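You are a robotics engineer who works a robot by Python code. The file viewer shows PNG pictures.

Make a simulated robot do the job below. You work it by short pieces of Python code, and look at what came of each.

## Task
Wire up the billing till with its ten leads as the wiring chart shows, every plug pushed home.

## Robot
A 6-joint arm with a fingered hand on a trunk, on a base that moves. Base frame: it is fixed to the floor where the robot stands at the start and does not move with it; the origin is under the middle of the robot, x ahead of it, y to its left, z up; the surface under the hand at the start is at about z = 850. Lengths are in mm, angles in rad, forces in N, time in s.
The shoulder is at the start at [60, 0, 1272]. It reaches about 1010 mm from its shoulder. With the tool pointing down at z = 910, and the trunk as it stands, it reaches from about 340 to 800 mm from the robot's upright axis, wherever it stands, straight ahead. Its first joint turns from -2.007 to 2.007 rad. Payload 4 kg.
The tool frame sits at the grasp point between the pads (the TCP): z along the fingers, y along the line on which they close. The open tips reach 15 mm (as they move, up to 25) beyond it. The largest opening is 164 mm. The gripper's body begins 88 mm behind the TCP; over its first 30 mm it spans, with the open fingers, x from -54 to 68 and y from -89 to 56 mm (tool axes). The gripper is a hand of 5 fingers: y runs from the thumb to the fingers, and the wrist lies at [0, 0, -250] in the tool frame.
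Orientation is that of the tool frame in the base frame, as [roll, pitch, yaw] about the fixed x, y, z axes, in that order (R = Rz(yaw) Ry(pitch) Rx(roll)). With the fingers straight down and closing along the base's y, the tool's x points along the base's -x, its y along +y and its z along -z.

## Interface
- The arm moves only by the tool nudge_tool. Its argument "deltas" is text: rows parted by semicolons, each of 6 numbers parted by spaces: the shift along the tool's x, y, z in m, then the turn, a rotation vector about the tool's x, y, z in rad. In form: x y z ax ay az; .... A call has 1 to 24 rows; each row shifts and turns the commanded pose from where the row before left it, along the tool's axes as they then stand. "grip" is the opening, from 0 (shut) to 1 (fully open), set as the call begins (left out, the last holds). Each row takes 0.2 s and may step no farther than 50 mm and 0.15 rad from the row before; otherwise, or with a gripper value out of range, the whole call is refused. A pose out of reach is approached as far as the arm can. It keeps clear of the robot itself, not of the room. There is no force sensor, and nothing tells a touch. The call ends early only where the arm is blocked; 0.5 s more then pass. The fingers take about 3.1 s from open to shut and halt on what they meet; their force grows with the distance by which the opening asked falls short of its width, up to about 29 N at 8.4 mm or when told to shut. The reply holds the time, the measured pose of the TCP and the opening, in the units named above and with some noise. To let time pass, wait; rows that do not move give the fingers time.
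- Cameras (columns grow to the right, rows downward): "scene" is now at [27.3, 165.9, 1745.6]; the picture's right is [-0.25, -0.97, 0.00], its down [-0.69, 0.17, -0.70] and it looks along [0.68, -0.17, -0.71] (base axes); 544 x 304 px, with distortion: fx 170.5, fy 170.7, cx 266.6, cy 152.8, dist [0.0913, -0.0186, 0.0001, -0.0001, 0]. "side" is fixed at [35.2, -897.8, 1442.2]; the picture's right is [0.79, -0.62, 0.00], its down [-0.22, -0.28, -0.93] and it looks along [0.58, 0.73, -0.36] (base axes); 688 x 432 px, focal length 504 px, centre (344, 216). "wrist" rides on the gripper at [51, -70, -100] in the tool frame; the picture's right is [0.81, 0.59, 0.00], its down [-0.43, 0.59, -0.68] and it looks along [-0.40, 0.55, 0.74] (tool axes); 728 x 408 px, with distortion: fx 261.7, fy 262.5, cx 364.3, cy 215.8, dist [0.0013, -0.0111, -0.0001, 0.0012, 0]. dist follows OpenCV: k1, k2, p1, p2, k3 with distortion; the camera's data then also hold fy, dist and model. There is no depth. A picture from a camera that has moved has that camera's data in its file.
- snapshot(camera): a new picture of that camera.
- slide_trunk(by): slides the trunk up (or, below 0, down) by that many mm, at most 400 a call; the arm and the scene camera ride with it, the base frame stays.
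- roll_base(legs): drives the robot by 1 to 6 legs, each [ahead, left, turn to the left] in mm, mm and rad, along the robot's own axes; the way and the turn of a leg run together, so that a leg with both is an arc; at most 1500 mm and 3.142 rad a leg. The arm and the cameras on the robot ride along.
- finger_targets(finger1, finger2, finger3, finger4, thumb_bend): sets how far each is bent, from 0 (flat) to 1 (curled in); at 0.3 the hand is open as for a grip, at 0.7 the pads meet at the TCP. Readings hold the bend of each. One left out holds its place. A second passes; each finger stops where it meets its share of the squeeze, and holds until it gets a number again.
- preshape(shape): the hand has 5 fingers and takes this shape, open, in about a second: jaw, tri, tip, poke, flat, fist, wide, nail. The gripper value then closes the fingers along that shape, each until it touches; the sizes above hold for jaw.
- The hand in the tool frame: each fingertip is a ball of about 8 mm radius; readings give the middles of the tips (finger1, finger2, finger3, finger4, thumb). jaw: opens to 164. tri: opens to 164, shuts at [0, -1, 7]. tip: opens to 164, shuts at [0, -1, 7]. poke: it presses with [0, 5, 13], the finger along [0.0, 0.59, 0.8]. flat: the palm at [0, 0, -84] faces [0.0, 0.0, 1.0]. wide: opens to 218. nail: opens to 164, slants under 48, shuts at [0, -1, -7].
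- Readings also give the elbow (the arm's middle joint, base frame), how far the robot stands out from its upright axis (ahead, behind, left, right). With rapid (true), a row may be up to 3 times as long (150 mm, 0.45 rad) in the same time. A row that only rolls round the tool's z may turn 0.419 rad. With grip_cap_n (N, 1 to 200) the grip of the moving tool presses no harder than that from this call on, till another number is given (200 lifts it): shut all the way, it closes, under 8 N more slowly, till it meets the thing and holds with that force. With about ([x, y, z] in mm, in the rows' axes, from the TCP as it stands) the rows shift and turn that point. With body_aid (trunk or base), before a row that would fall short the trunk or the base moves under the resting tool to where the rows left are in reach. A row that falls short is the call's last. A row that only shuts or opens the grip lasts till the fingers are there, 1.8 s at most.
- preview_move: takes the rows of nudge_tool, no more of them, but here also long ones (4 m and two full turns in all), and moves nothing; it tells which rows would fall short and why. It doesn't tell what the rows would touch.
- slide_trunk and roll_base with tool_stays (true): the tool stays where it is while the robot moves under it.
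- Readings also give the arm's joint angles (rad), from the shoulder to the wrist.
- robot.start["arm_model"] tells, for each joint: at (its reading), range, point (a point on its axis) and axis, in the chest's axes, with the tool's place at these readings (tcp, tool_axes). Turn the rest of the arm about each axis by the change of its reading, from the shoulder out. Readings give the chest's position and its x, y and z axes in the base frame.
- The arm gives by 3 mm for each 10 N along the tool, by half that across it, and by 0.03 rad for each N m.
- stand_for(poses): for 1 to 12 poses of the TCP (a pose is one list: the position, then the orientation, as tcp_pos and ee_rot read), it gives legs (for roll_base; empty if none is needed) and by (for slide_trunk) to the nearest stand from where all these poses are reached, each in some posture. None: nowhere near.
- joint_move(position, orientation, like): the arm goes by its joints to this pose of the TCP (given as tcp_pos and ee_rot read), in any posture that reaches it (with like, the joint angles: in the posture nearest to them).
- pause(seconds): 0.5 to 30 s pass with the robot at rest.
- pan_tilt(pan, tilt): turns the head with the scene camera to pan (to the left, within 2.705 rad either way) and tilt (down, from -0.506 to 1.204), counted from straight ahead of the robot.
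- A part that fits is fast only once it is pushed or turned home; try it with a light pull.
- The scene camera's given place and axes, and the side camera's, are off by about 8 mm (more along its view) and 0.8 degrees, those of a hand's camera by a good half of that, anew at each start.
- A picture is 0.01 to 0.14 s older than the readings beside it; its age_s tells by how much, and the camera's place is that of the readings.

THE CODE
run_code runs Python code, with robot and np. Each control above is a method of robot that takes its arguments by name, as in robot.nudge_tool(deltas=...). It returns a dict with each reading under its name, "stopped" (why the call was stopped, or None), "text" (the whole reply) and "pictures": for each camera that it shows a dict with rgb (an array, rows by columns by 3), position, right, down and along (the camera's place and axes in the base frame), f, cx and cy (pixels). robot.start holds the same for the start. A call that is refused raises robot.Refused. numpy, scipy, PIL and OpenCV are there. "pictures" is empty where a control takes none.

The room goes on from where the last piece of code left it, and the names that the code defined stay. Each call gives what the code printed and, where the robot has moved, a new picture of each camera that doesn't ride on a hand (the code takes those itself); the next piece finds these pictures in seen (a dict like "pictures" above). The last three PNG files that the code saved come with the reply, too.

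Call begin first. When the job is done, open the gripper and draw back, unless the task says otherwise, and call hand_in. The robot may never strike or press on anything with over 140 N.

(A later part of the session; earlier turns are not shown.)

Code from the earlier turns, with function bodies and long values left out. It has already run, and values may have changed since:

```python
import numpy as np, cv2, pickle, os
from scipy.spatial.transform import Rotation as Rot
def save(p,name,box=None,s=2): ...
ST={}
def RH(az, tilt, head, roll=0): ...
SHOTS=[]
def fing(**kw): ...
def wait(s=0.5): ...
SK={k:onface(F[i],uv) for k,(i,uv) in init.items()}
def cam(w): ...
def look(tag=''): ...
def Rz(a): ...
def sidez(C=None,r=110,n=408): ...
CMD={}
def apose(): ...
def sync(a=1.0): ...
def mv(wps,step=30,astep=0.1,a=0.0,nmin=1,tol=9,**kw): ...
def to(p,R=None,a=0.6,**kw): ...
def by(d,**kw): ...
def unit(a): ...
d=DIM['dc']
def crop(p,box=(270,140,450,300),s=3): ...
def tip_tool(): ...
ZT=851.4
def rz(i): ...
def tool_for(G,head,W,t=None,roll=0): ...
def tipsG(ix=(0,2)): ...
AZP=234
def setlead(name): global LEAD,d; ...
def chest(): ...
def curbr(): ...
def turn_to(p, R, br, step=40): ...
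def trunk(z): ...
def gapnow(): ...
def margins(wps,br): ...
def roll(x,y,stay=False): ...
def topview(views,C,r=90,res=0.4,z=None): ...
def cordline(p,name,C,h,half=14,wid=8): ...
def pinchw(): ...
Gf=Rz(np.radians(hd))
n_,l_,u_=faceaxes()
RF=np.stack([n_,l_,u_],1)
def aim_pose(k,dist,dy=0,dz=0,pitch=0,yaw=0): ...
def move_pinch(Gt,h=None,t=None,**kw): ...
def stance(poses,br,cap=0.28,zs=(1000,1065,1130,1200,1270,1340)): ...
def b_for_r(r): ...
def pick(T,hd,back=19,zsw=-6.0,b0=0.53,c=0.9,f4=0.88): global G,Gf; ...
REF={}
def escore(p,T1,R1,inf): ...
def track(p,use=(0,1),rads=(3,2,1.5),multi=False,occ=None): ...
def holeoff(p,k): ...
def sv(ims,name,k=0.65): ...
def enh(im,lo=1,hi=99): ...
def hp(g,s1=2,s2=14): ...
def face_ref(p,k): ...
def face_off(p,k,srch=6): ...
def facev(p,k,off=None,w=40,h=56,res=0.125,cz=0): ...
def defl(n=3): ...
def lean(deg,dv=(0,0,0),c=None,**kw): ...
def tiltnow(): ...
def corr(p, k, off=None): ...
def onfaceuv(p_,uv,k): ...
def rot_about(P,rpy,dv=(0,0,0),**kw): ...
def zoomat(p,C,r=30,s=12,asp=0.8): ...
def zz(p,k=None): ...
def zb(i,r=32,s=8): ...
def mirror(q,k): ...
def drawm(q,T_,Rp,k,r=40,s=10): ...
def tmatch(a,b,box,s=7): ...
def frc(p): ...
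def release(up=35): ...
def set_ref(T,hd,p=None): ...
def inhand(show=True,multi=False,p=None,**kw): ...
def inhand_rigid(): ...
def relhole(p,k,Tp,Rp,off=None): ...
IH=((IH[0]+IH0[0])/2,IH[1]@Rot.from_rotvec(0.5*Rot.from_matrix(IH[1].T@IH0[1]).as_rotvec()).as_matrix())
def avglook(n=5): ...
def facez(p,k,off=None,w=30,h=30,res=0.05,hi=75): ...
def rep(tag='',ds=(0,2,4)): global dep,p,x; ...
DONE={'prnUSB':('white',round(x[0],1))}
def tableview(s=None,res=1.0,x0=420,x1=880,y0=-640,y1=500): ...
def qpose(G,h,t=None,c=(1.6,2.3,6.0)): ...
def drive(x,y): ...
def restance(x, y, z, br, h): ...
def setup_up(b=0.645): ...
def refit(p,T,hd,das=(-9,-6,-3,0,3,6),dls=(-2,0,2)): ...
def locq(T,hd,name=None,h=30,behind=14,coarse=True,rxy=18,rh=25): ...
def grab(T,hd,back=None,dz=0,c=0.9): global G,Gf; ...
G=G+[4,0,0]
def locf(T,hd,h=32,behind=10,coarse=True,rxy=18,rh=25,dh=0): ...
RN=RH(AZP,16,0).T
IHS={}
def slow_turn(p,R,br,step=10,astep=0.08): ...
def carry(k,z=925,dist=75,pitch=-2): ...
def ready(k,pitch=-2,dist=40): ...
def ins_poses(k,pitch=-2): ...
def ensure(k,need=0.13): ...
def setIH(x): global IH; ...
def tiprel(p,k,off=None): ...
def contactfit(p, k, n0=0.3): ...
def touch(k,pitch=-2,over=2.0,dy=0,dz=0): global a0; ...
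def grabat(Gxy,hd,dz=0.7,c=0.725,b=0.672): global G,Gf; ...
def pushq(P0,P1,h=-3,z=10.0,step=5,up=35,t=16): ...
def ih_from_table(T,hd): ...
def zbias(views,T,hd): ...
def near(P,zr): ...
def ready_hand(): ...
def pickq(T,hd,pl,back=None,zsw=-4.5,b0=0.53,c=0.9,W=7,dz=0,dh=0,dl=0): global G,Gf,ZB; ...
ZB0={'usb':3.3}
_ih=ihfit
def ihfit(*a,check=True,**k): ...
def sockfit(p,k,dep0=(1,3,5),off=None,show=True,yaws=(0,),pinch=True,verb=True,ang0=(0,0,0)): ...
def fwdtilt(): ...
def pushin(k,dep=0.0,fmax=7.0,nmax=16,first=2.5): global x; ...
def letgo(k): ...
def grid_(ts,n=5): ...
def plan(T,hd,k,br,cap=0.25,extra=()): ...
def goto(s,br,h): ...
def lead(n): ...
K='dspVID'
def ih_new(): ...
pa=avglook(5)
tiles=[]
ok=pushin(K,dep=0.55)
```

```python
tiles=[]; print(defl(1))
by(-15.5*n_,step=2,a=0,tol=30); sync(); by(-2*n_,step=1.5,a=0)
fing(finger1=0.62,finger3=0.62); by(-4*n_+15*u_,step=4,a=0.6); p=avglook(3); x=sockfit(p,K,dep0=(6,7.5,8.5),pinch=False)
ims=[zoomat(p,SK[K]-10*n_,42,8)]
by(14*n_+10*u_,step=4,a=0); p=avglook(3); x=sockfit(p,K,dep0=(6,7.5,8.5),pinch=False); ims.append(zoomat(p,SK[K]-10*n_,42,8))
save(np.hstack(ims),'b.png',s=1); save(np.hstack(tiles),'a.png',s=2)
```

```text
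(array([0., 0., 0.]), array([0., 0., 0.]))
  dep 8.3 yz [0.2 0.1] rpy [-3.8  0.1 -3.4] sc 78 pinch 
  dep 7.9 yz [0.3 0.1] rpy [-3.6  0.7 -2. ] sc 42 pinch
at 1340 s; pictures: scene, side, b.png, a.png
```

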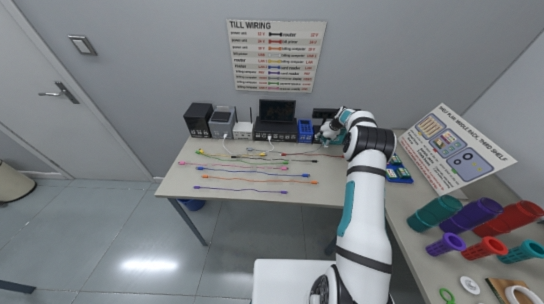

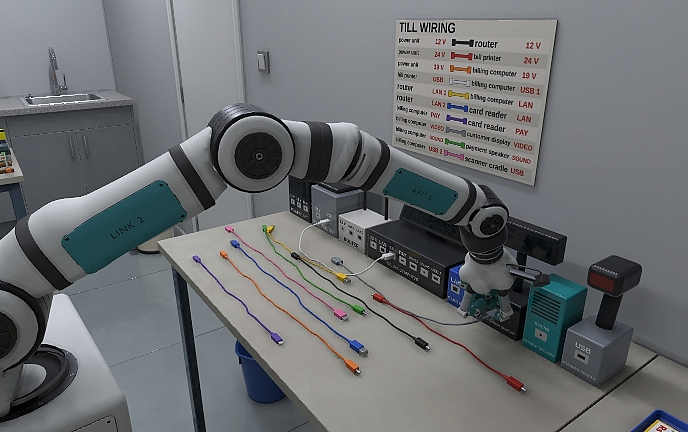

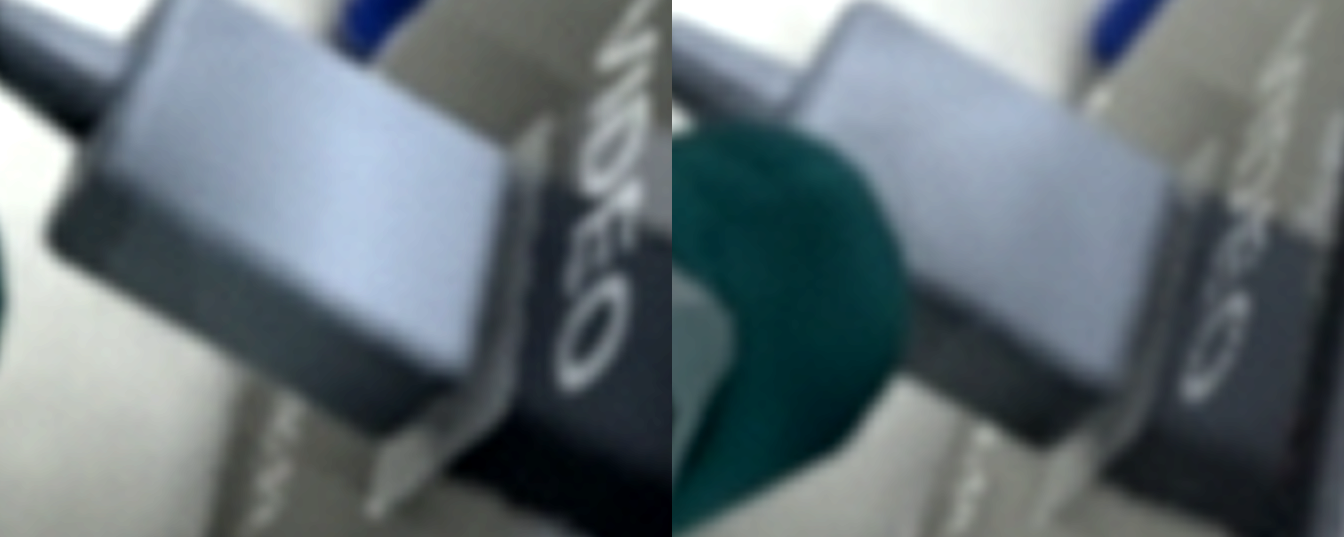

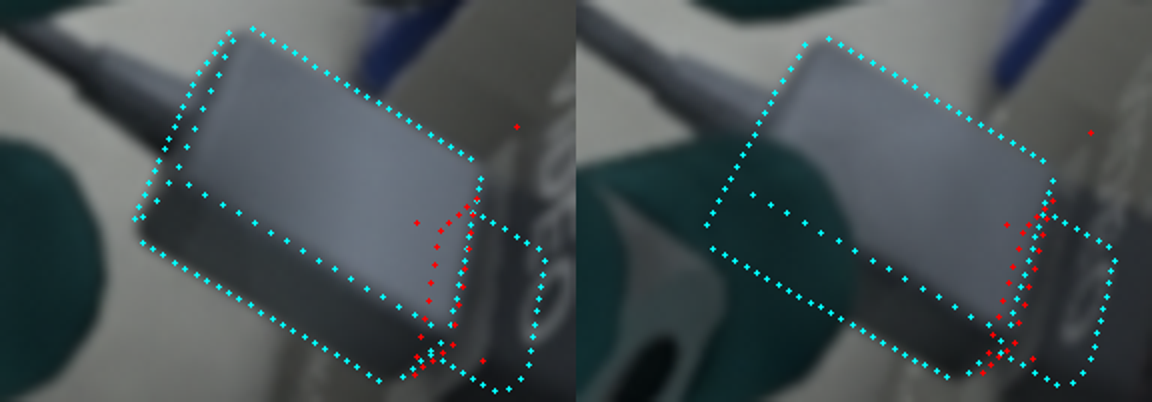

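```python
DONE[K]=('grey',0.8)
def pushin(k,dep=0.0,fmax=6.5,nmax=18,first=2.5):
    global x
    nl=d['nl']; hist=[]; ang=Rot.from_matrix(RF.T@CMD['R']@IH[1]).as_euler('xyz') if dep<0.5 else x[3:]; lat=np.zeros(3); stp=first; log=[]; res_=False
    if dep<0.5: ang=ang*[0.3,0.5,0.5]
    for it in range(nmax):
        by(RF@(np.array([stp,0,0])+lat),step=1.0,a=0,tol=16); p=look(); x=sockfit(p,k,dep0=(dep,dep+1.7,dep+3.4,dep+5),ang0=ang*[0.5,1,1],verb=False); dep=x[0]; ang=x[3:]; e=defl(1); f=-e[0][0]; hist.append(dep)
        log.append('d%.1f f%.1f r%d p%d y%d s%d g%.0f'%(dep,f,*np.degrees(x[3:]).round(),IHS['ssc'],gapnow()))
        if IHS['ssc']<12 or gapnow()<13.6 or np.abs(np.degrees(x[4:])).max()>11: log.append('STOP: plug askew or not seen'); break
        if dep>nl-1.8 and f>=fmax-0.7 and len(hist)>2 and abs(hist[-1]-hist[-3])<0.8: res_=True; break
        if dep<1.3 and f>5.5: log.append('STOP: not entering'); break
        if f>fmax+2: log.append('STOP: force'); res_=dep>nl-1.8; break
        arm=d['L']+nl+8-dep; lat=np.clip(np.array([0,x[5]*arm*0.6,-x[4]*arm*0.6]),-2,2); lat[np.abs(lat)<0.5]=0; stp=2.0 if f<5 else 1.3
        if dep>2.5 and fwdtilt()<22: lean(min(5,24-fwdtilt()),step=1,tol=16)
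    print(' | '.join(log)); return res_
def letgo(k):
    f=-defl(1)[0][0]; by(-(f+6.0)*n_,step=2,a=0,tol=16); by(-2.5*n_,step=1.5,a=0)
    fing(finger1=0.62,finger3=0.62); by(-4*n_+15*u_,step=4,a=0.6); p=avglook(3); x=sockfit(p,k,dep0=(d['nl']-3.5,d['nl']-2,d['nl']-0.5),pinch=False); DONE[k]=(LEAD,round(float(d['nl']-x[0]),1)); print('gap to face',DONE[k])
    save(zoomat(p,SK[k]-10*n_,42,6),'z.png',s=1)
    by(-45*n_+50*u_,step=12,a=0.7); return p
def park(y=None):
    P=CMD['p']; to([min(P[0],700),P[1],max(P[2],990)],CMD['R'],step=20,a=0.7); ready_hand()
by(-55*n_+45*u_,step=12,a=0.7); park()
to([560,-420,1060],CMD['R'],step=20,a=0.7)
save(tableview(res=0.75),'a.png',s=1)
```

```text
f4 (-15.3, -0.8, -19.3) [0.75, 0.76, 0.75, 0.86, 1.0]
MOVE ENDED EARLY ['out of reach, approached as far as the arm can: row 5 (row 5: joint 6 at its end (1 is at the shoulder); short by 11.0 mm and 0.017 rad)'] [0.358, 0.393, 0.0, 1.751, 0.358, 0.665, -3.009]
Traceback (most recent call last):
  File "code171", line 25, in <module>
    to([560,-420,1060],CMD['R'],step=20,a=0.7)
    ~~^^^^^^^^^^^^^^^^^^^^^^^^^^^^^^^^^^^^^^^^
Short
at 1354 s; pictures: scene, side
```

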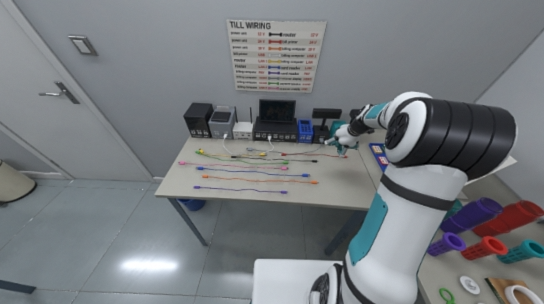

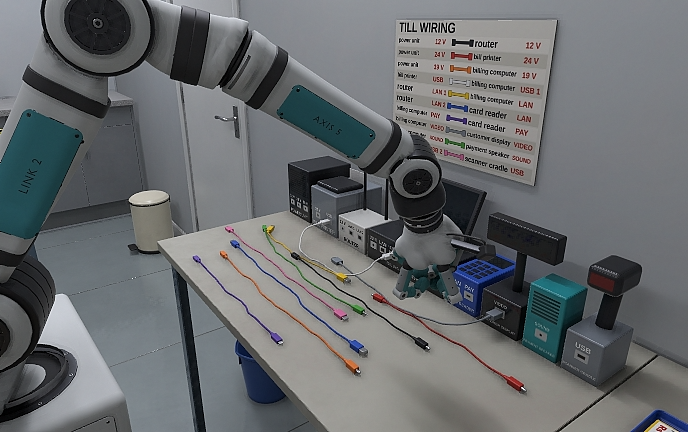

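```python
def home(h=None):
    bx,by_,_=ST['robot x, y, heading']; br=curbr(); h=(-60 if br==1 else 70) if h is None else h
    turn_to(np.array([min(bx+520,690),by_,1090.]),RH(AZP,12,h),br)
def park():
    P=CMD['p']
    if P[2]<980: to([min(P[0],740),P[1],990],CMD['R'],step=20,a=0.7)
    home(); ready_hand()
home()
save(tableview(res=0.75),'a.png',s=1)
```

```text
at 1357 s; pictures: scene, side, a.png
```

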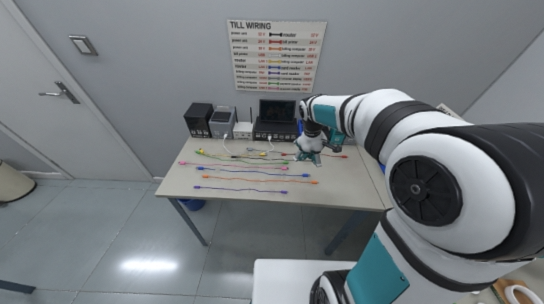

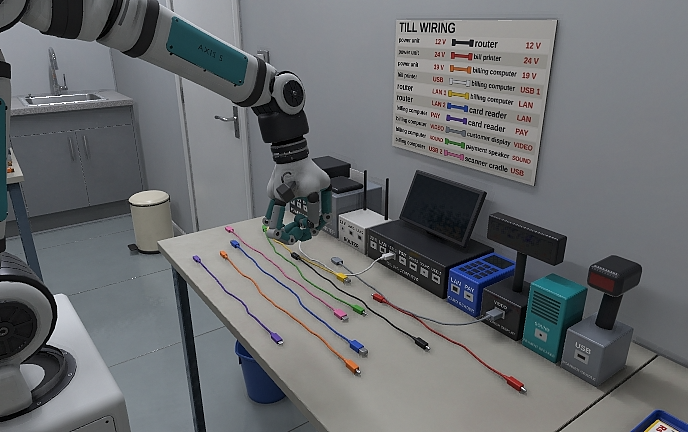

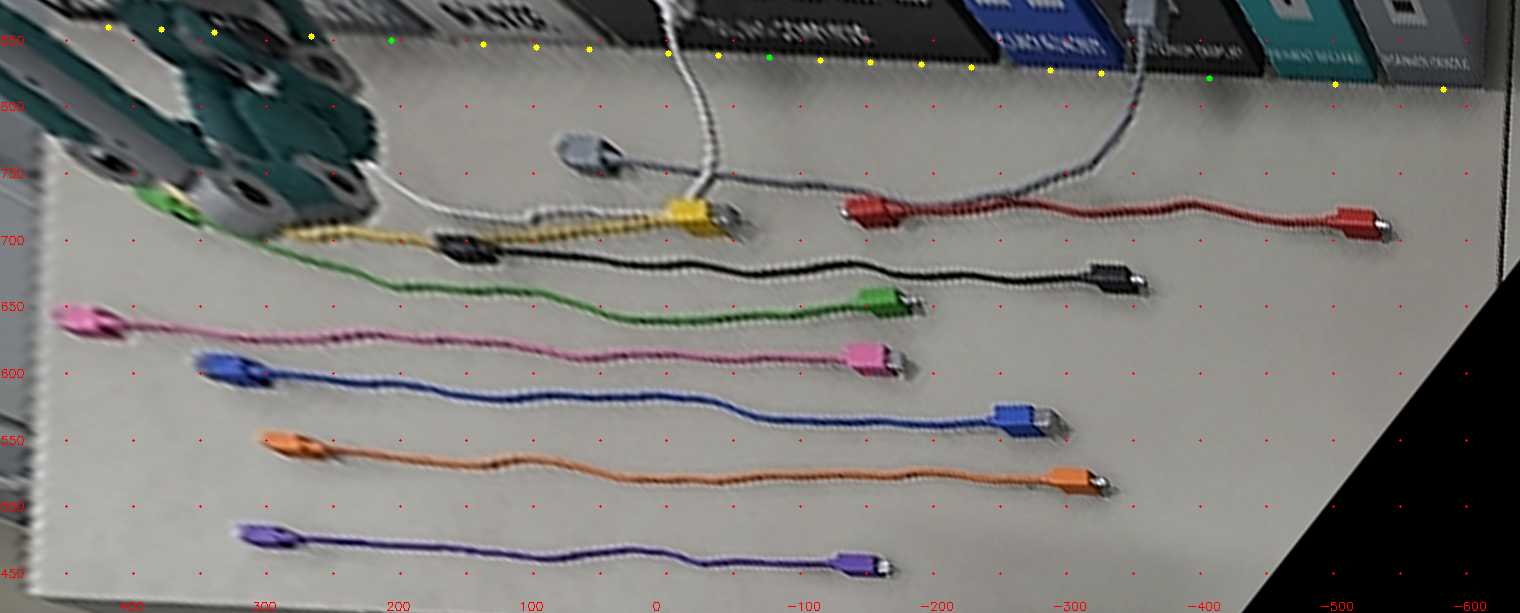

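```python
K='cmpVID'; tiles=[]
s=plan([765,62],82,K,2); goto(s,2,70)
T,hd,p=locf(np.array([765,62.]),82,h=45,dh=-3)
save(np.hstack(tiles),'a.png',s=1.2); save(topview([p],T-30*unit(hd),r=70),'b.png',s=1.2)
```

```text
stance (0.24, 160, 275, 1340)
chest [ -36.4 -248.2 1341. ] []
base [163.0, 276.9, 0.009]
[706.4, 277.2, 1060.7] [0.127, 0.536, 0.0, 2.039, 0.454, 0.562, 2.035]
sil 0.74 [751.4  59.1 856.4] 89
fit [756.2  59.  856.4] 83.6 126 0.2
at 1379 s; pictures: scene, side, a.png, b.png
```

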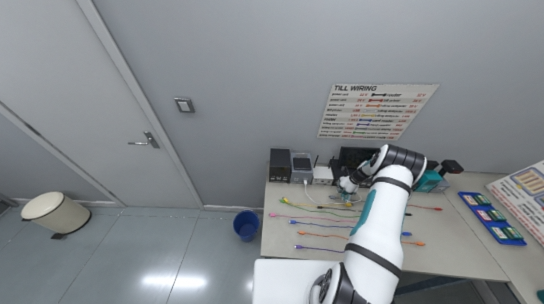

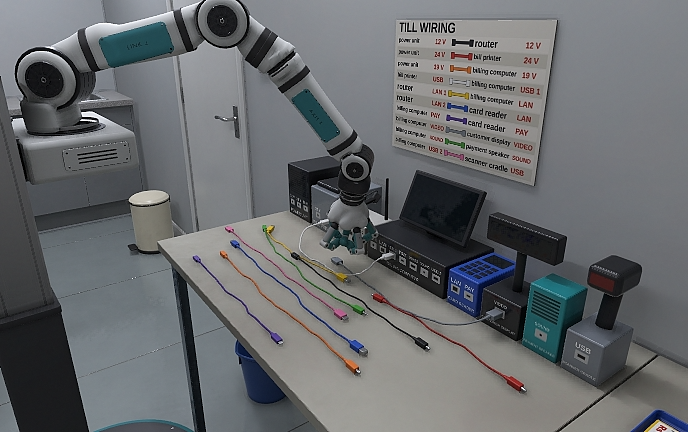

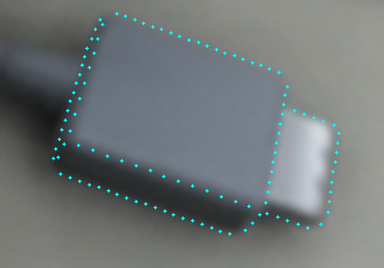

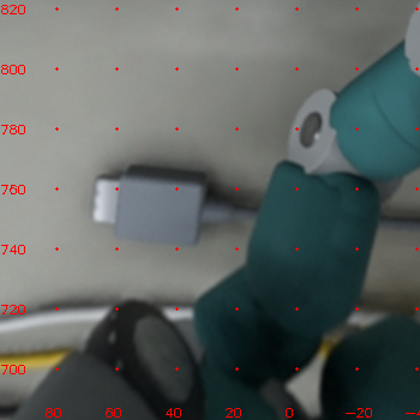

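```python
ZB0['hdmi']=0.5
def take(T,hd,p,**kw):
    pickq(T,hd,p,**kw); g=gapnow(); t=np.array(tipsG()); r=[rz(0)[0],rz(2)[0]]
    good=14.3<g<19.5 and abs(r[0]-r[1])<4.5 and abs(t[0,2]-t[1,2])<2.2 and t[:,2].mean()<2.6
    if not good: print('BAD GRASP'); return False
    by([0,0,10],step=3,a=0); ih_new(); return IHS['last']>35
tiles=[]
ok=take(T,hd,p,back=d['L']+7,dz=-0.3); print(ok)
if tiles: save(np.hstack(tiles),'a.png',s=1.3)
```

```text
Gz 5.6 ez 0.2 zb [-2.2 -2.1  1.8] z1 -19.6 start [[-4.5, -27.8, 1.5], [-3.5, 24.0, 1.2]]
 shut [[0.3, -11.1, 2.0], [-0.2, 6.7, 1.9]] (10.0, 0.2, -5.2) (9.1, -1.1, -5.3) f4 -14.8 gap 17.7 ez 1.8
ih [35.5 -0.1 -3.5] [-0.3  4.1  2.9] n 125 0.23 sc 71 tip [-23.3 -29.5  14. ] gap 17.1
True
at 1386 s; pictures: scene, side, a.png
```

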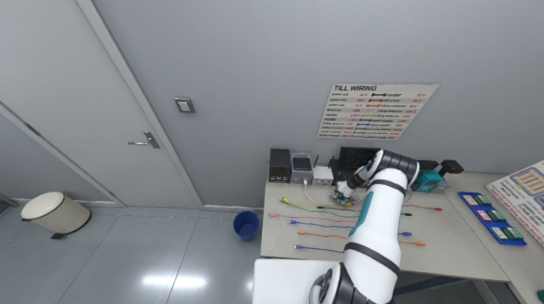

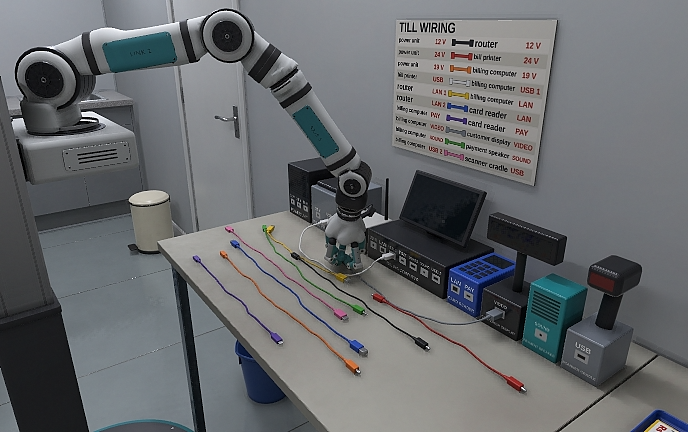

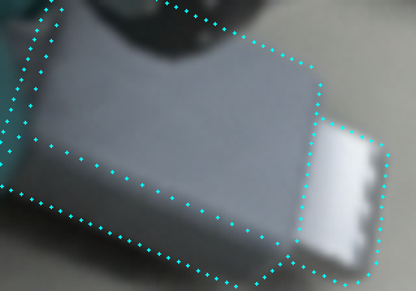

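```python
def via(pts,t=17,step=7):
    tt=tip_tool(); c=(tt[0]+tt[2])/2; wps=[qpose(P[:3],P[3],t,c) for P in pts]; m=margins(wps,curbr()); assert min(m)>0.02,m
    mv(wps,step=step,astep=0.08,a=0.7); print('via ok, gap',round(gapnow(),1))
tiles=[]
via([(742,10,900,80),(728,-30,928,55),(715,-100,928,20)]); ihfit()
ensure(K); carry(K,z=915,dist=65); p=ready(K); p=touch(K)
save(grid_(tiles[:3]+tiles[4:],5),'a.png',s=0.9)
```

```text
via ok, gap 16.8
ih [36.8  0.2 -3.4] [1.9 2.8 9.4] n 104 0.3 sc 58 tip [-28.5 -27.   13.1] gap 16.8
margins [0.07, 0.1, 0.04, 0.14] -> (0.04, 163.0, 276.9, 1341.9)
Traceback (most recent call last):
  File "code175", line 7, in <module>
    ensure(K); carry(K,z=915,dist=65); p=ready(K); p=touch(K)
    ~~~~~~^^^
  File "code150", line 8, in ensure
    cz=chest()[2]; s=stance(ps+[(CMD['p'],CMD['R'])],br,cap=0.22); print('margins',m,'->',s); assert s[0]>0.04
                                                                                                     ^^^^^^^^^
AssertionError
at 1392 s; pictures: scene, side
```

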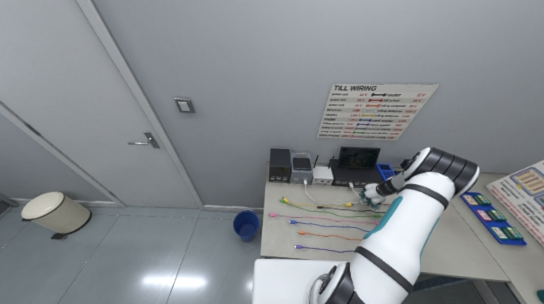

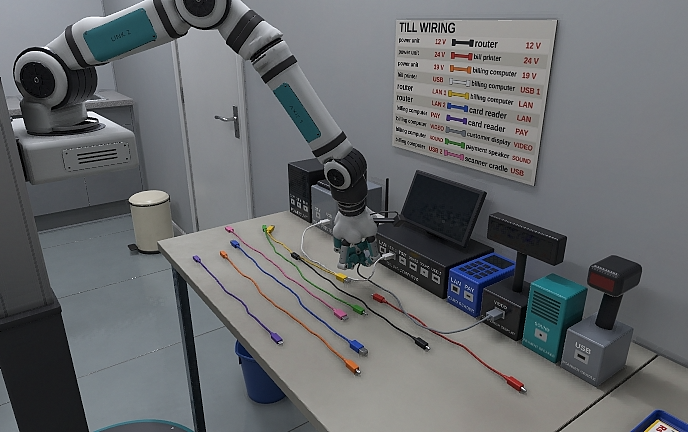

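```python
_aim=aim_pose; YAW=0
def aim_pose(k,dist,dy=0,dz=0,pitch=0,yaw=None): return _aim(k,dist,dy,dz,pitch,YAW if yaw is None else yaw)
for YAW in (0,3):
    for pt in (-2,-5): print(YAW,pt,margins(ins_poses(K,pt),2))
YAW=2.5; tiles=[]
carry(K,z=915,dist=65,pitch=-4); p=ready(K,pitch=-4); p=touch(K,pitch=-4)
save(grid_(tiles[:2]+tiles[3:],5),'a.png',s=0.9)
```

```text
0 -2 [0.07, 0.1, 0.04, 0.14]
0 -5 [0.05, 0.06, 0.15, 0.14]
3 -2 [0.11, 0.13, 0.13, 0.18]
3 -5 [0.09, 0.1, 0.19, 0.18]
carried, gap 16.8 q [0.796, 1.103, 0.0, 1.499, 0.86, 0.298, 2.344]
ih [35.7  0.2 -3.8] [ 3.1 -1.2  0.3] n 98 0.37 sc 54 tip [-23.1 -31.7  10.5] gap 16.8
margins [0.19, 0.22, 0.2] fwd tilt 19.0
ih [36.8  0.6 -3.8] [-12.   11.6  -6. ] n 86 0.3 sc 51 tip [-16.5 -31.9  20. ] gap 16.8
hole [-0.    2.07 -1.15] 0.99
ih [36.2 -0.4 -3.5] [-24.2  11.9 -11.4] n 95 0.28 sc 50 tip [-11.3 -34.3  18.9] gap 16.8
ih [37.3  0.3 -4.1] [-19.7  17.6  -8.3] n 84 0.24 sc 46 tip [-12.9 -31.1  24.2] gap 16.8
 at13 [-11.    1.7  -6.3] (array([ 0.  ,  3.25, -1.5 ]), 0.82)
ih [37.2  0.4 -3.7] [-19.9  17.5  -9.3] n 80 0.21 sc 49 tip [-12.5 -31.5  23.8] gap 16.8
 at5 [-7.  -0.4  0.1] (array([ 0.  ,  0.75, -0.5 ]), 0.82)
  face off [ 0.75 -0.5 ] 0.82
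ih [37.5  0.3 -3.6] [-9.6 17.1 -8.8] n 93 0.19 sc 51 tip [-13.6 -31.5  23.7] gap 16.6
 touch [ 1.2  2.  -1.2] on face [0.3 0.3 0.1] defl [-2.4 -0.1 -0. ] fingers [-1.8 -1.1 -1.2 -0.8]
  face off [ 2.25 -1.  ] 0.77
at 1401 s; pictures: scene, side, b.png, a.png
```

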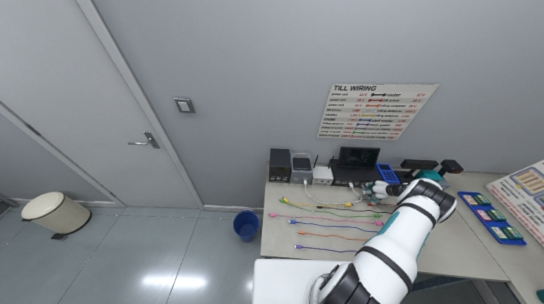

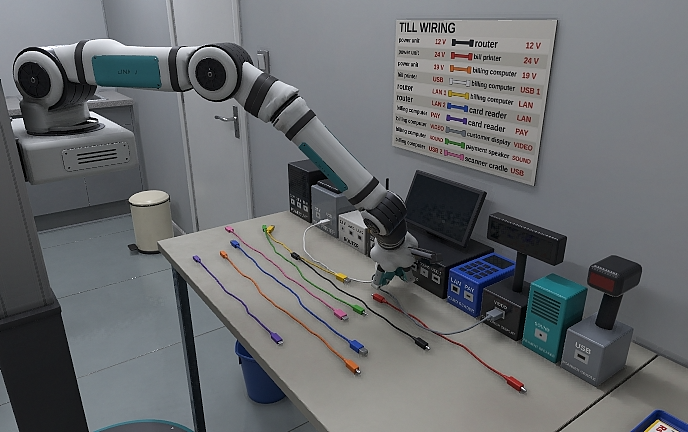

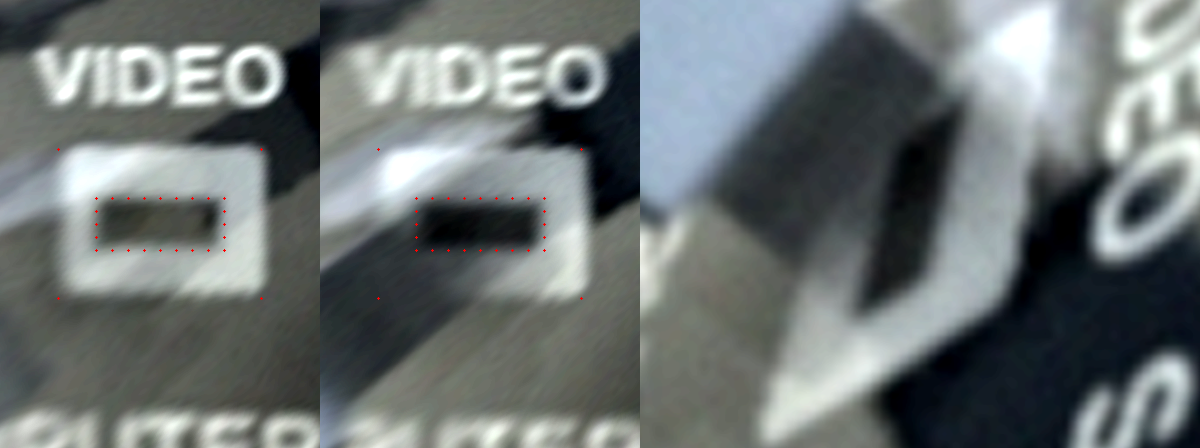

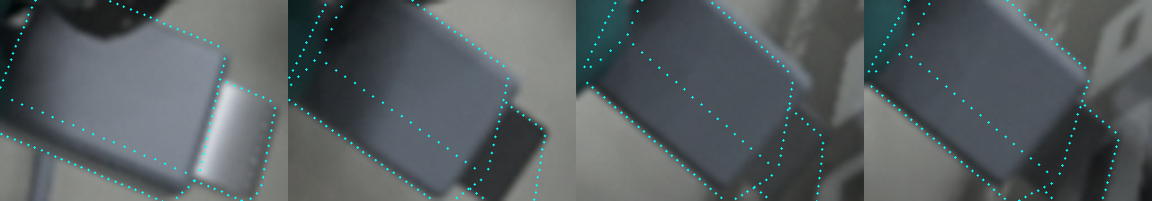

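```python
by(-35*n_+5*u_,step=4,a=0.5); p=avglook(3); print(gapnow(),np.degrees(Rot.from_matrix(RF.T@CMD['R']@RN).as_euler('xyz')).round(1))
save(p['rgb'],'c.png',s=1.6); save(sidez(pinchw(),60,600),'s.png',s=1)
```

```text
16.543578814754685 [ 16.2 -17.7   7.4]
at 1403 s; pictures: scene, side, c.png, s.png
```

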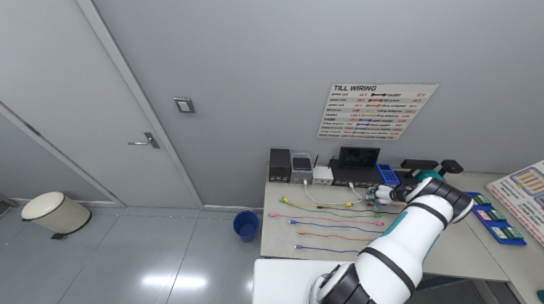

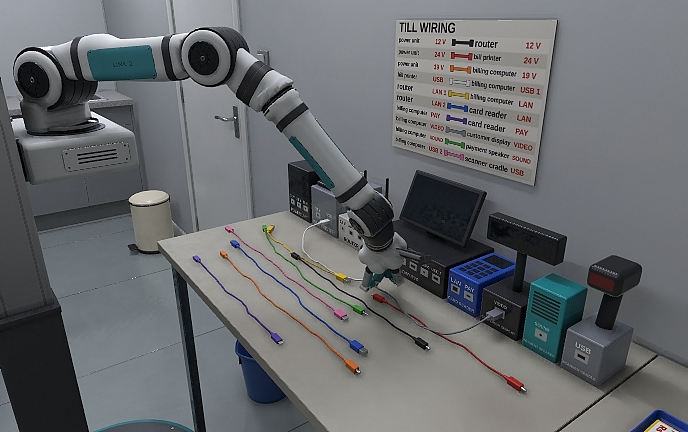

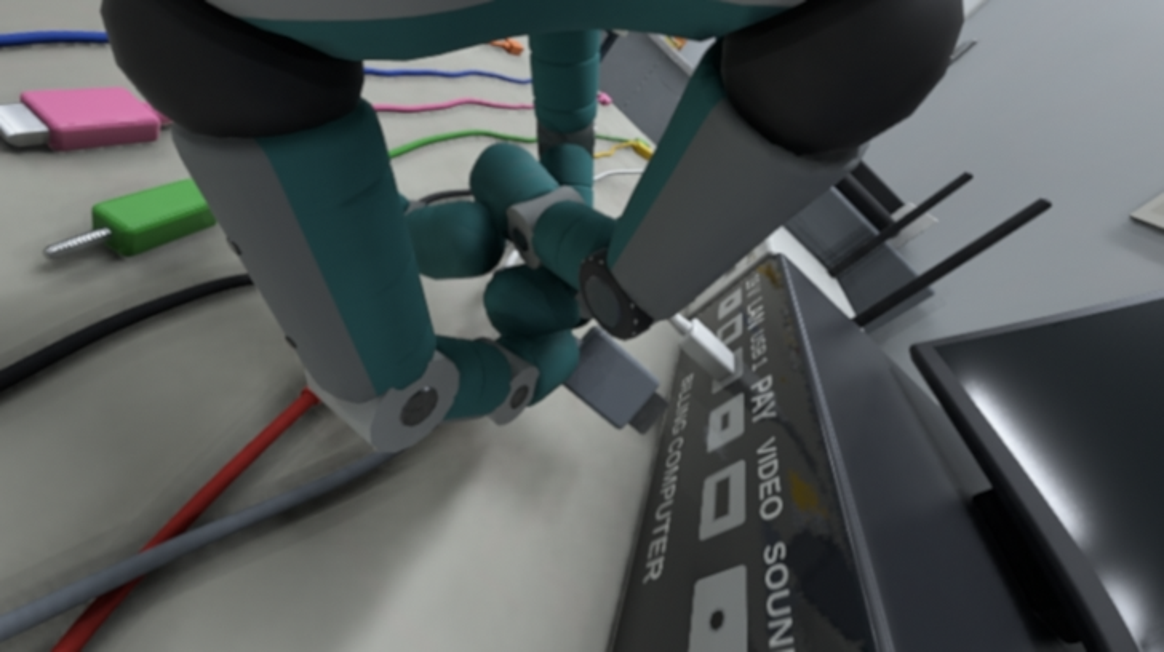

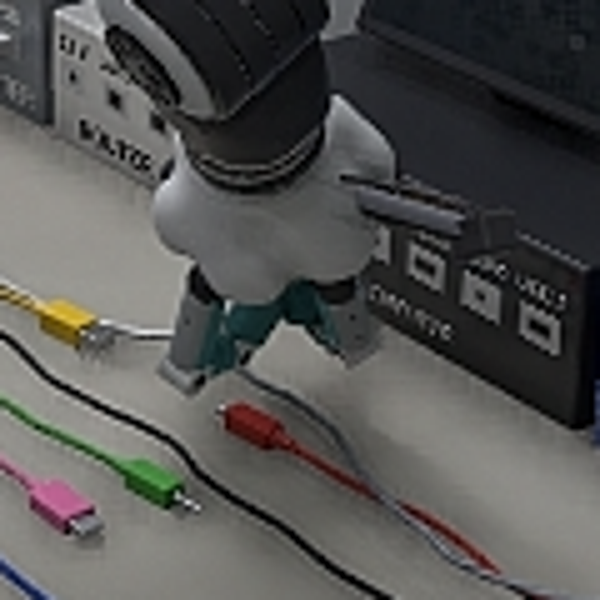

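```python
YAW=0
via([(725,-140,925,5),(715,-95,928,25),(728,-35,925,60),(748,-5,895,82),(752,0,870,85)],t=16)
p=look(); save(crop(p,box=(250,140,500,330),s=3),'a.png',s=1); print(gapnow())
move_pinch([752,0,861.5],step=3,a=0)
fing(finger1=0.62,finger3=0.62); by([-5,0,60],step=10,a=0.6)
fing(finger1=0.672,finger3=0.672); home()
save(tableview(res=0.6,x0=540,y0=-450,y1=200),'b.png',s=1)
```

```text
via ok, gap 15.1
15.074813431681335
at 1419 s; pictures: scene, side, a.png, b.png
```

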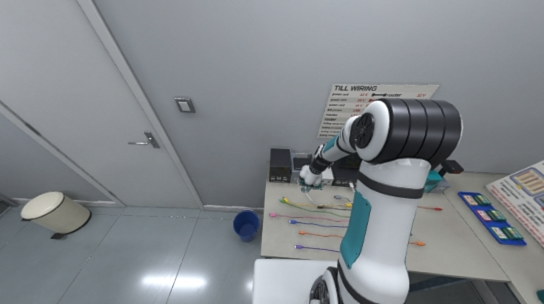

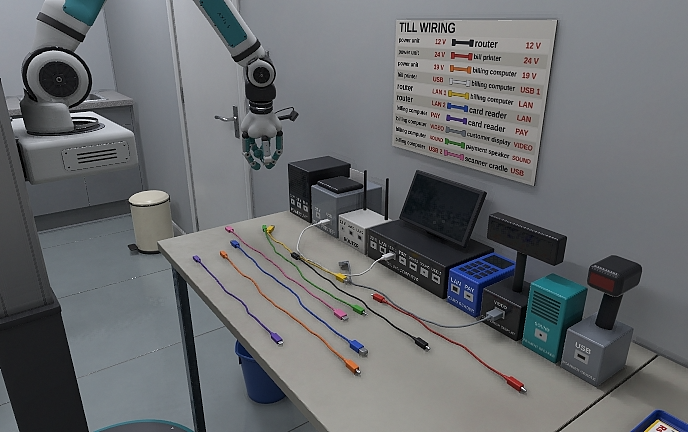

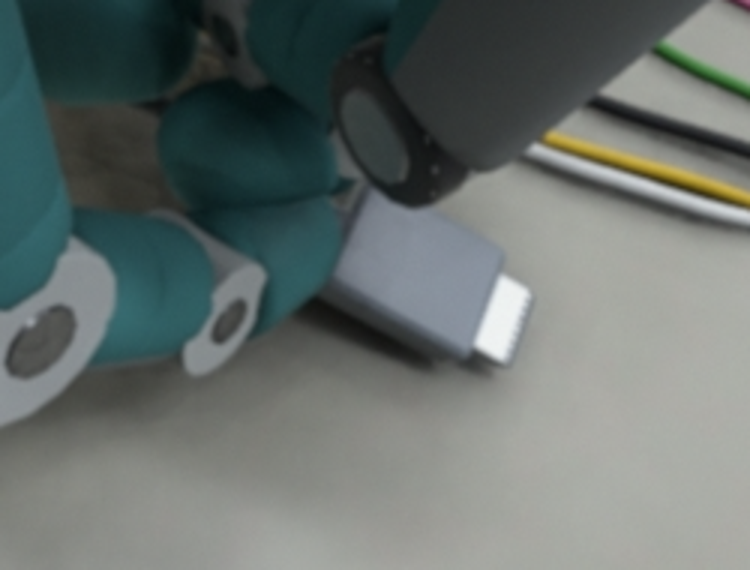

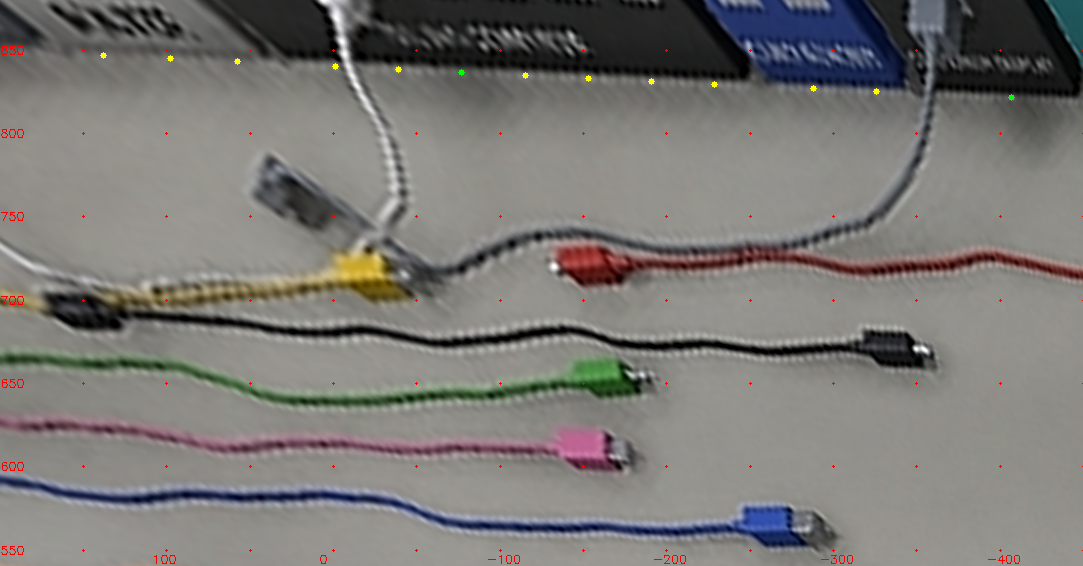

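```python
turn_to(*qpose([735,-75,925],80,16),2); p=look()
save(p['rgb'],'c.png',s=1.6); save(topview([p],[740,-30],r=90),'b.png',s=1.4)
```

```text
at 1422 s; pictures: scene, side, c.png, b.png
```

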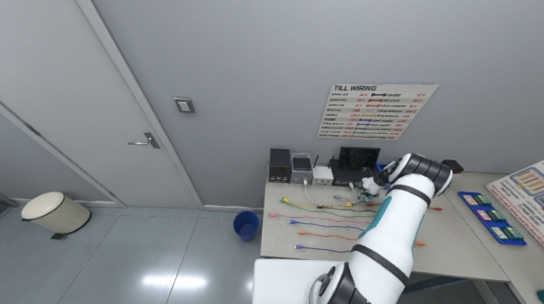

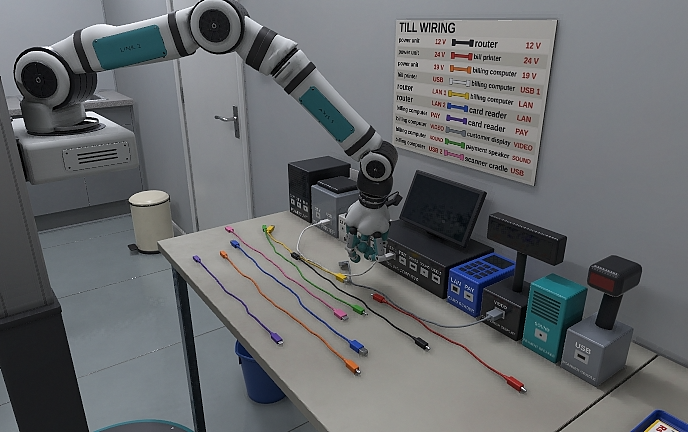

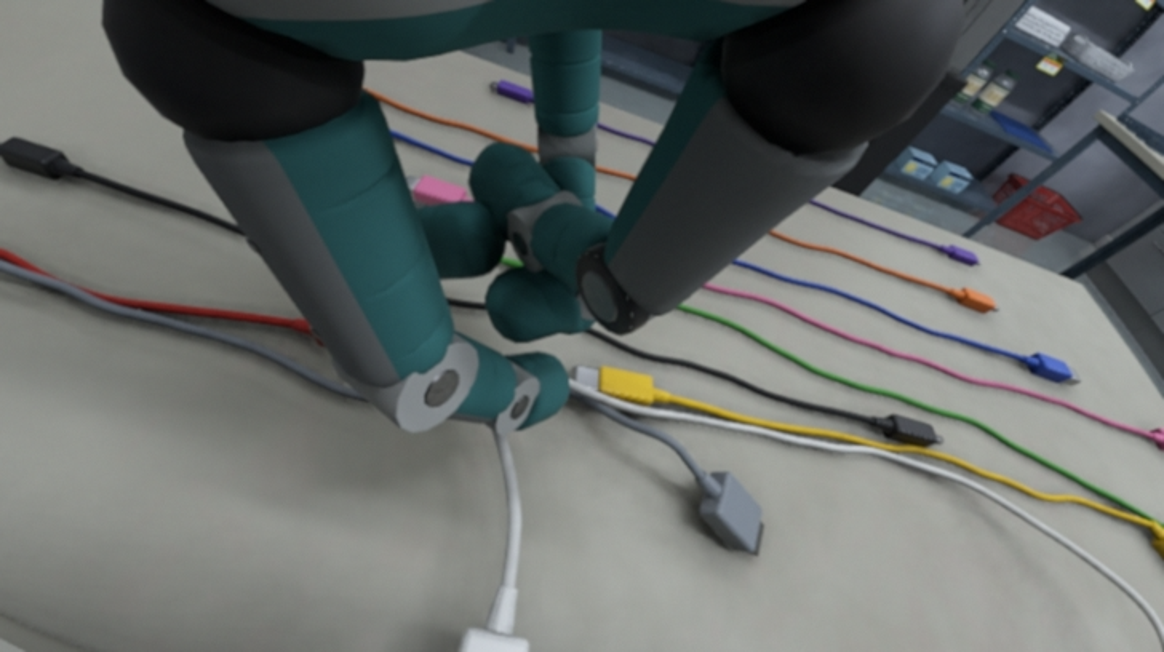

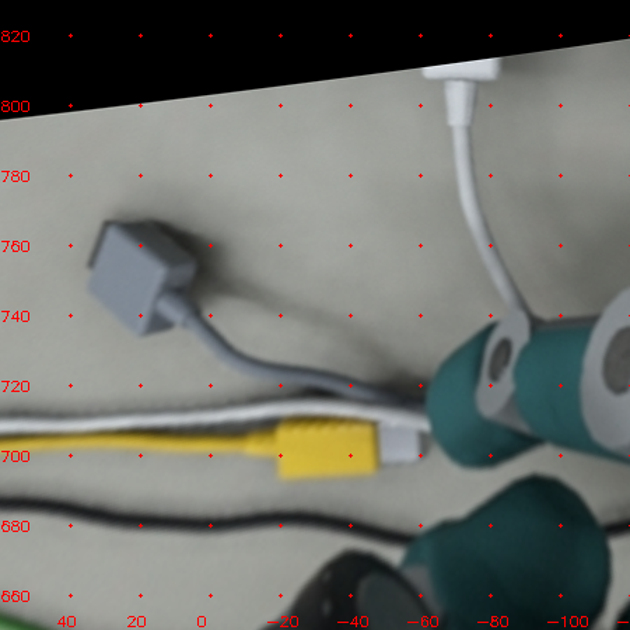

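```python
to(*qpose([738,-165,900],92,16),step=10,a=0.7); p=look()
C,h,n=cordline(p,'grey',np.array([733,-112.]),100,half=10,wid=14); print(C,h,n)
save(topview([p],[735,-110],r=60),'b.png',s=1.8); print(rz(0),rz(2))
```

```text
[ 732.523 -112.084  853.7  ] 112.9378894771455 117
(14.6, 0.2, 6.9) (14.8, 0.6, 6.9)
at 1425 s; pictures: scene, side, b.png
```

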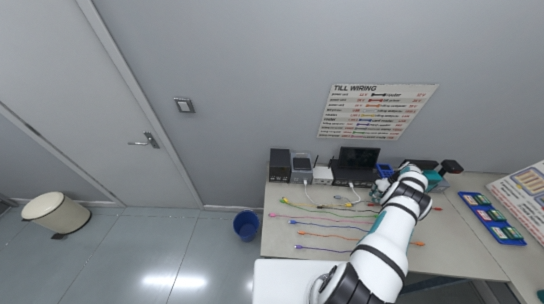

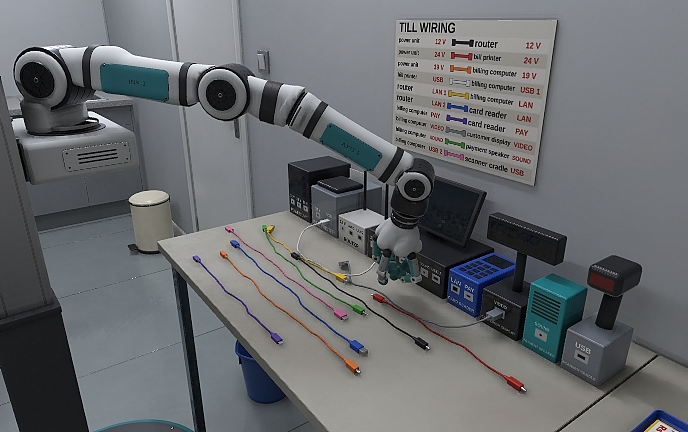

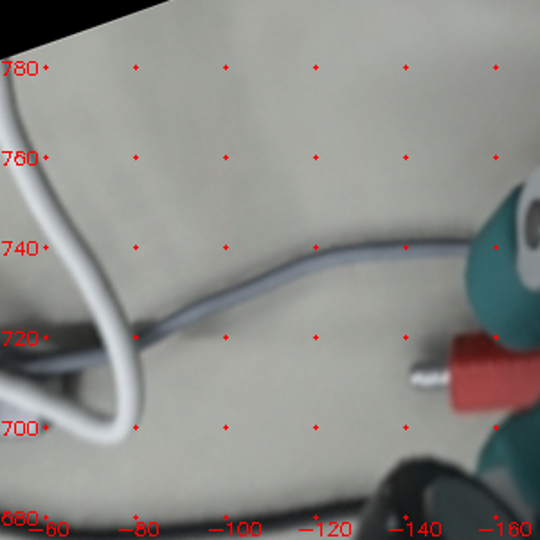

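```python
pts=[(736,-118,860,100),(766,-140,868,70),(764,-210,868,55),(752,-315,868,45)]
ps=[qpose(P[:3],P[3],16) for P in pts]; s=stance(ps+[(CMD['p'],CMD['R'])],2,cap=0.2); print(s)
by([0,0,30],step=10); 
if abs(s[3]-chest()[2])>8: trunk(s[3])
roll(s[1],s[2],stay=True)
grabat([736.5,-119],102)
by([0,0,7],step=3,a=0); p=look(); ims=[crop(p,box=(250,120,560,340),s=2.5)]; print(gapnow())
via(pts[1:3],t=16,step=6); p=look(); ims.append(crop(p,box=(250,120,560,340),s=2.5))
save(np.hstack(ims),'a.png',s=1)
```

```text
(0.26, 140, 75, 1339.8)
base [139.3, 74.5, -0.004] tcp [738.2, -163.2, 936.4] q [0.51, 1.107, 0.0, 1.342, 0.316, 0.867, 1.421] []
 open [[-2.3, -12.4, -0.0], [-1.5, 14.3, -0.0]]  shut [[-0.7, -5.9, 1.6], [-1.4, 8.2, 0.1]] (6.6, -0.1, 5.3) (8.3, -0.5, 6.5) 14.2 [-0.3 -0.9 -1. ]
Traceback (most recent call last):
  File "code181", line 8, in <module>
    by([0,0,7],step=3,a=0); p=look(); ims=[crop(p,box=(250,120,560,340),s=2.5)]; print(gapnow())
                                           ~~~~^^^^^^^^^^^^^^^^^^^^^^^^^^^^^^^
  File "code22", line 17, in crop
    def crop(p,box=(270,140,450,300),s=3): return np.array(Image.fromarray(p['rgb']).crop(box).resize(((box[2]-box[0])*s,(box[3]-box[1])*s),Image.BICUBIC))
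                                                           ~~~~~~~~~~~~~~~~~~~~~~~~~~~~~~~~~~~~~~~~~~^^^^^^^^^^^^^^^^^^^^^^^^^^^^^^^^^^^^^^^^^^^^^^^^^^^^^
TypeError: 'float' object cannot be interpreted as an integer
at 1436 s; pictures: scene, side
```

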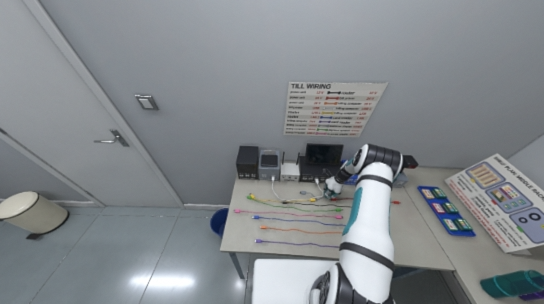

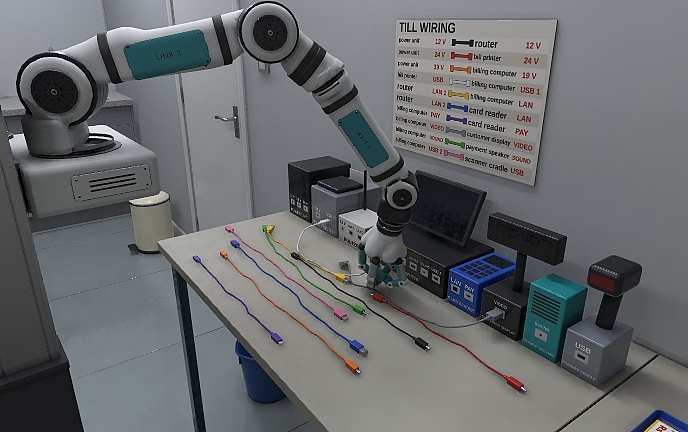

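```python
via(pts[1:2],t=16,step=6); p=look(); ims=[crop(p,box=(200,60,620,380),s=2)]
via(pts[2:3],t=16,step=6); p=look(); ims.append(crop(p,box=(200,60,620,380),s=2))
save(np.hstack(ims),'a.png',s=1)
```

```text
via ok, gap 14.2
via ok, gap 14.2
at 1441 s; pictures: scene, side, a.png
```

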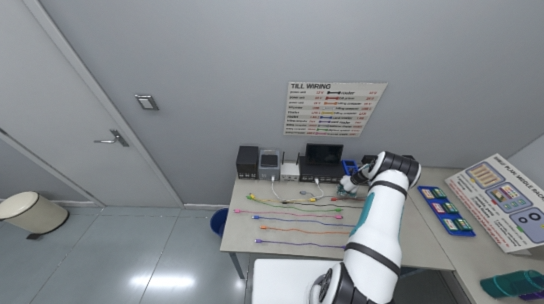

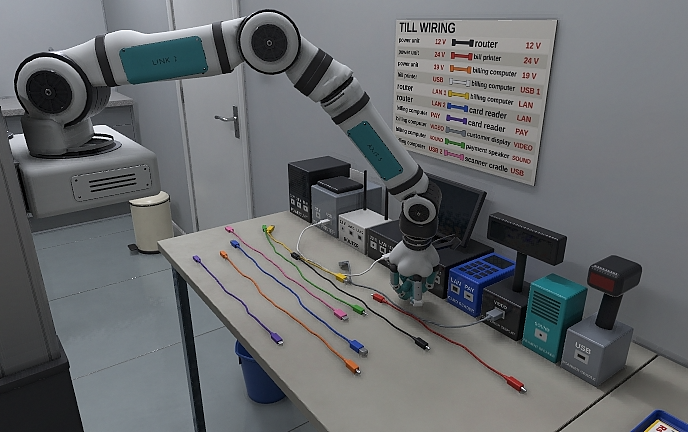

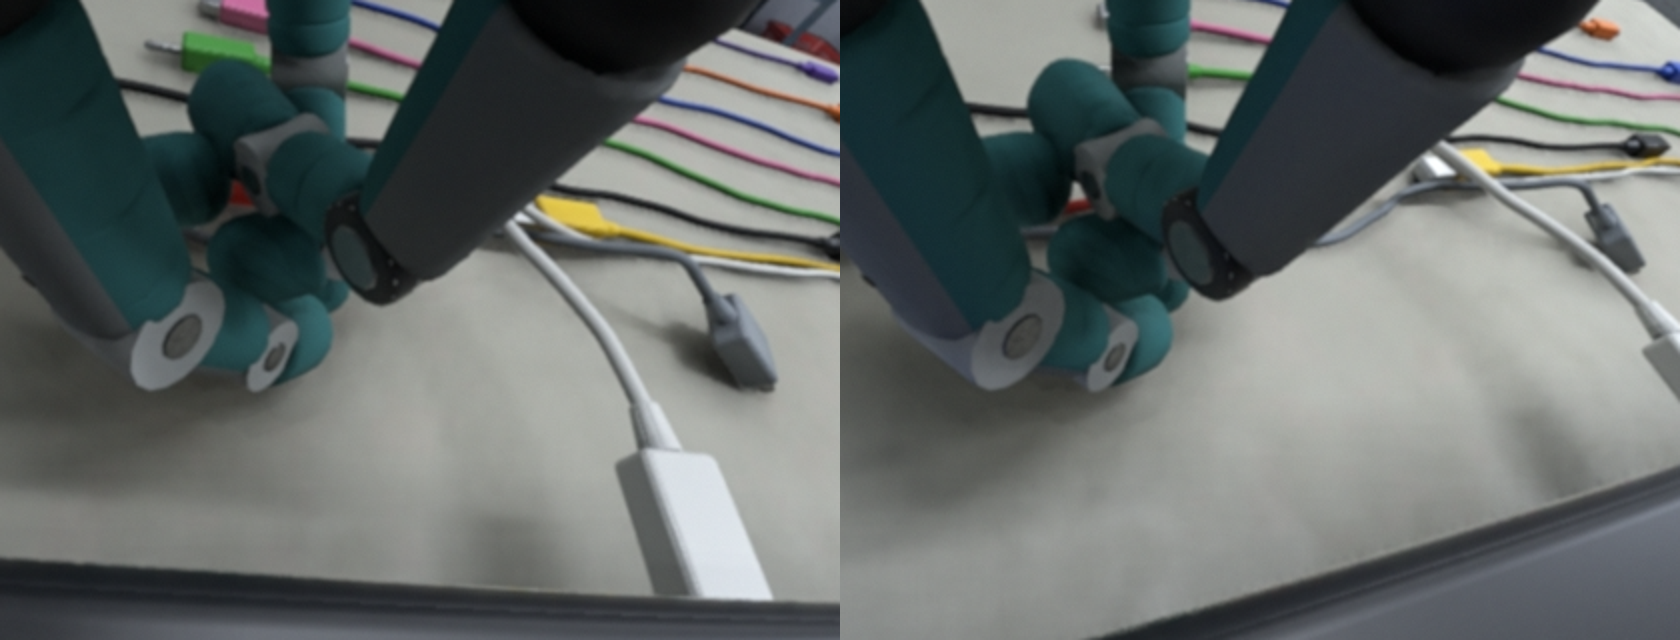

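```python
def pinch_at(Gxy,h,gz=6.3,zsw=-4.5,b0=0.53,c=0.9):
    global G,Gf
    G=np.r_[Gxy[:2],ZT+gz]; Gf=Rz(np.radians(h))
    to(*tool_for(G+[0,0,16],h,7),a=0.6,step=15); to(*tool_for(G+[0,0,5],h,7),a=0.5,step=6)
    P,R=tool_for(G,h,7); to(P,R,a=0,step=3); ez=apose()[0][2]-P[2]
    if abs(ez)>0.7: by([0,0,-ez*0.8]); ez=apose()[0][2]-P[2]
    fing(finger1=b0,finger3=b0); z1=(rz(0)[2]+rz(2)[2])/2
    wait(float(np.clip((zsw-z1)/15,0.5,1.2)))
    s1=tipsG(); fing(finger1=c,finger3=c); print(' ez',round(ez,1),'start',s1,'shut',tipsG(),'r,z',rz(0)[::2],rz(2)[::2],'gap',round(gapnow(),1),'ez',round(apose()[0][2]-P[2],1))
def pickq(T,hd,pl=None,back=None,dz=0,dh=0,dl=0):
    back=d['L']+5.5 if back is None else back
    pinch_at(T-back*unit(hd)+dl*unit(hd+90),hd+dh,gz=6.3+dz)
by([-30,0,70],step=12,a=0.6); ready_hand()
to(*tool_for([735,-150,905],80,7),step=12,a=0.7); p=look(); C,h,n=cordline(p,'grey',np.array([734,-114.]),105,half=10,wid=14); print(C,h,n)
pinch_at(C,82,gz=5.8)
by([0,0,10],step=3,a=0); p=look(); print(gapnow()); save(crop(p,box=(200,60,620,380),s=2),'a.png',s=1)
```

```text
f4 (-14.9, -0.2, -19.6) [0.75, 0.76, 0.75, 0.86, 1.0]
[ 733.127 -114.234  853.7  ] 112.08106552009413 129
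 ez 0.7 start [[-5.4, -28.0, 2.0], [-5.8, 25.5, 1.0]] shut [[-1.8, -7.8, 3.5], [-0.8, 10.9, 2.1]] r,z (7.4, -7.0) (12.5, -5.5) gap 18.9 ez 1.6
12.190980272316086
at 1463 s; pictures: scene, side, a.png
```

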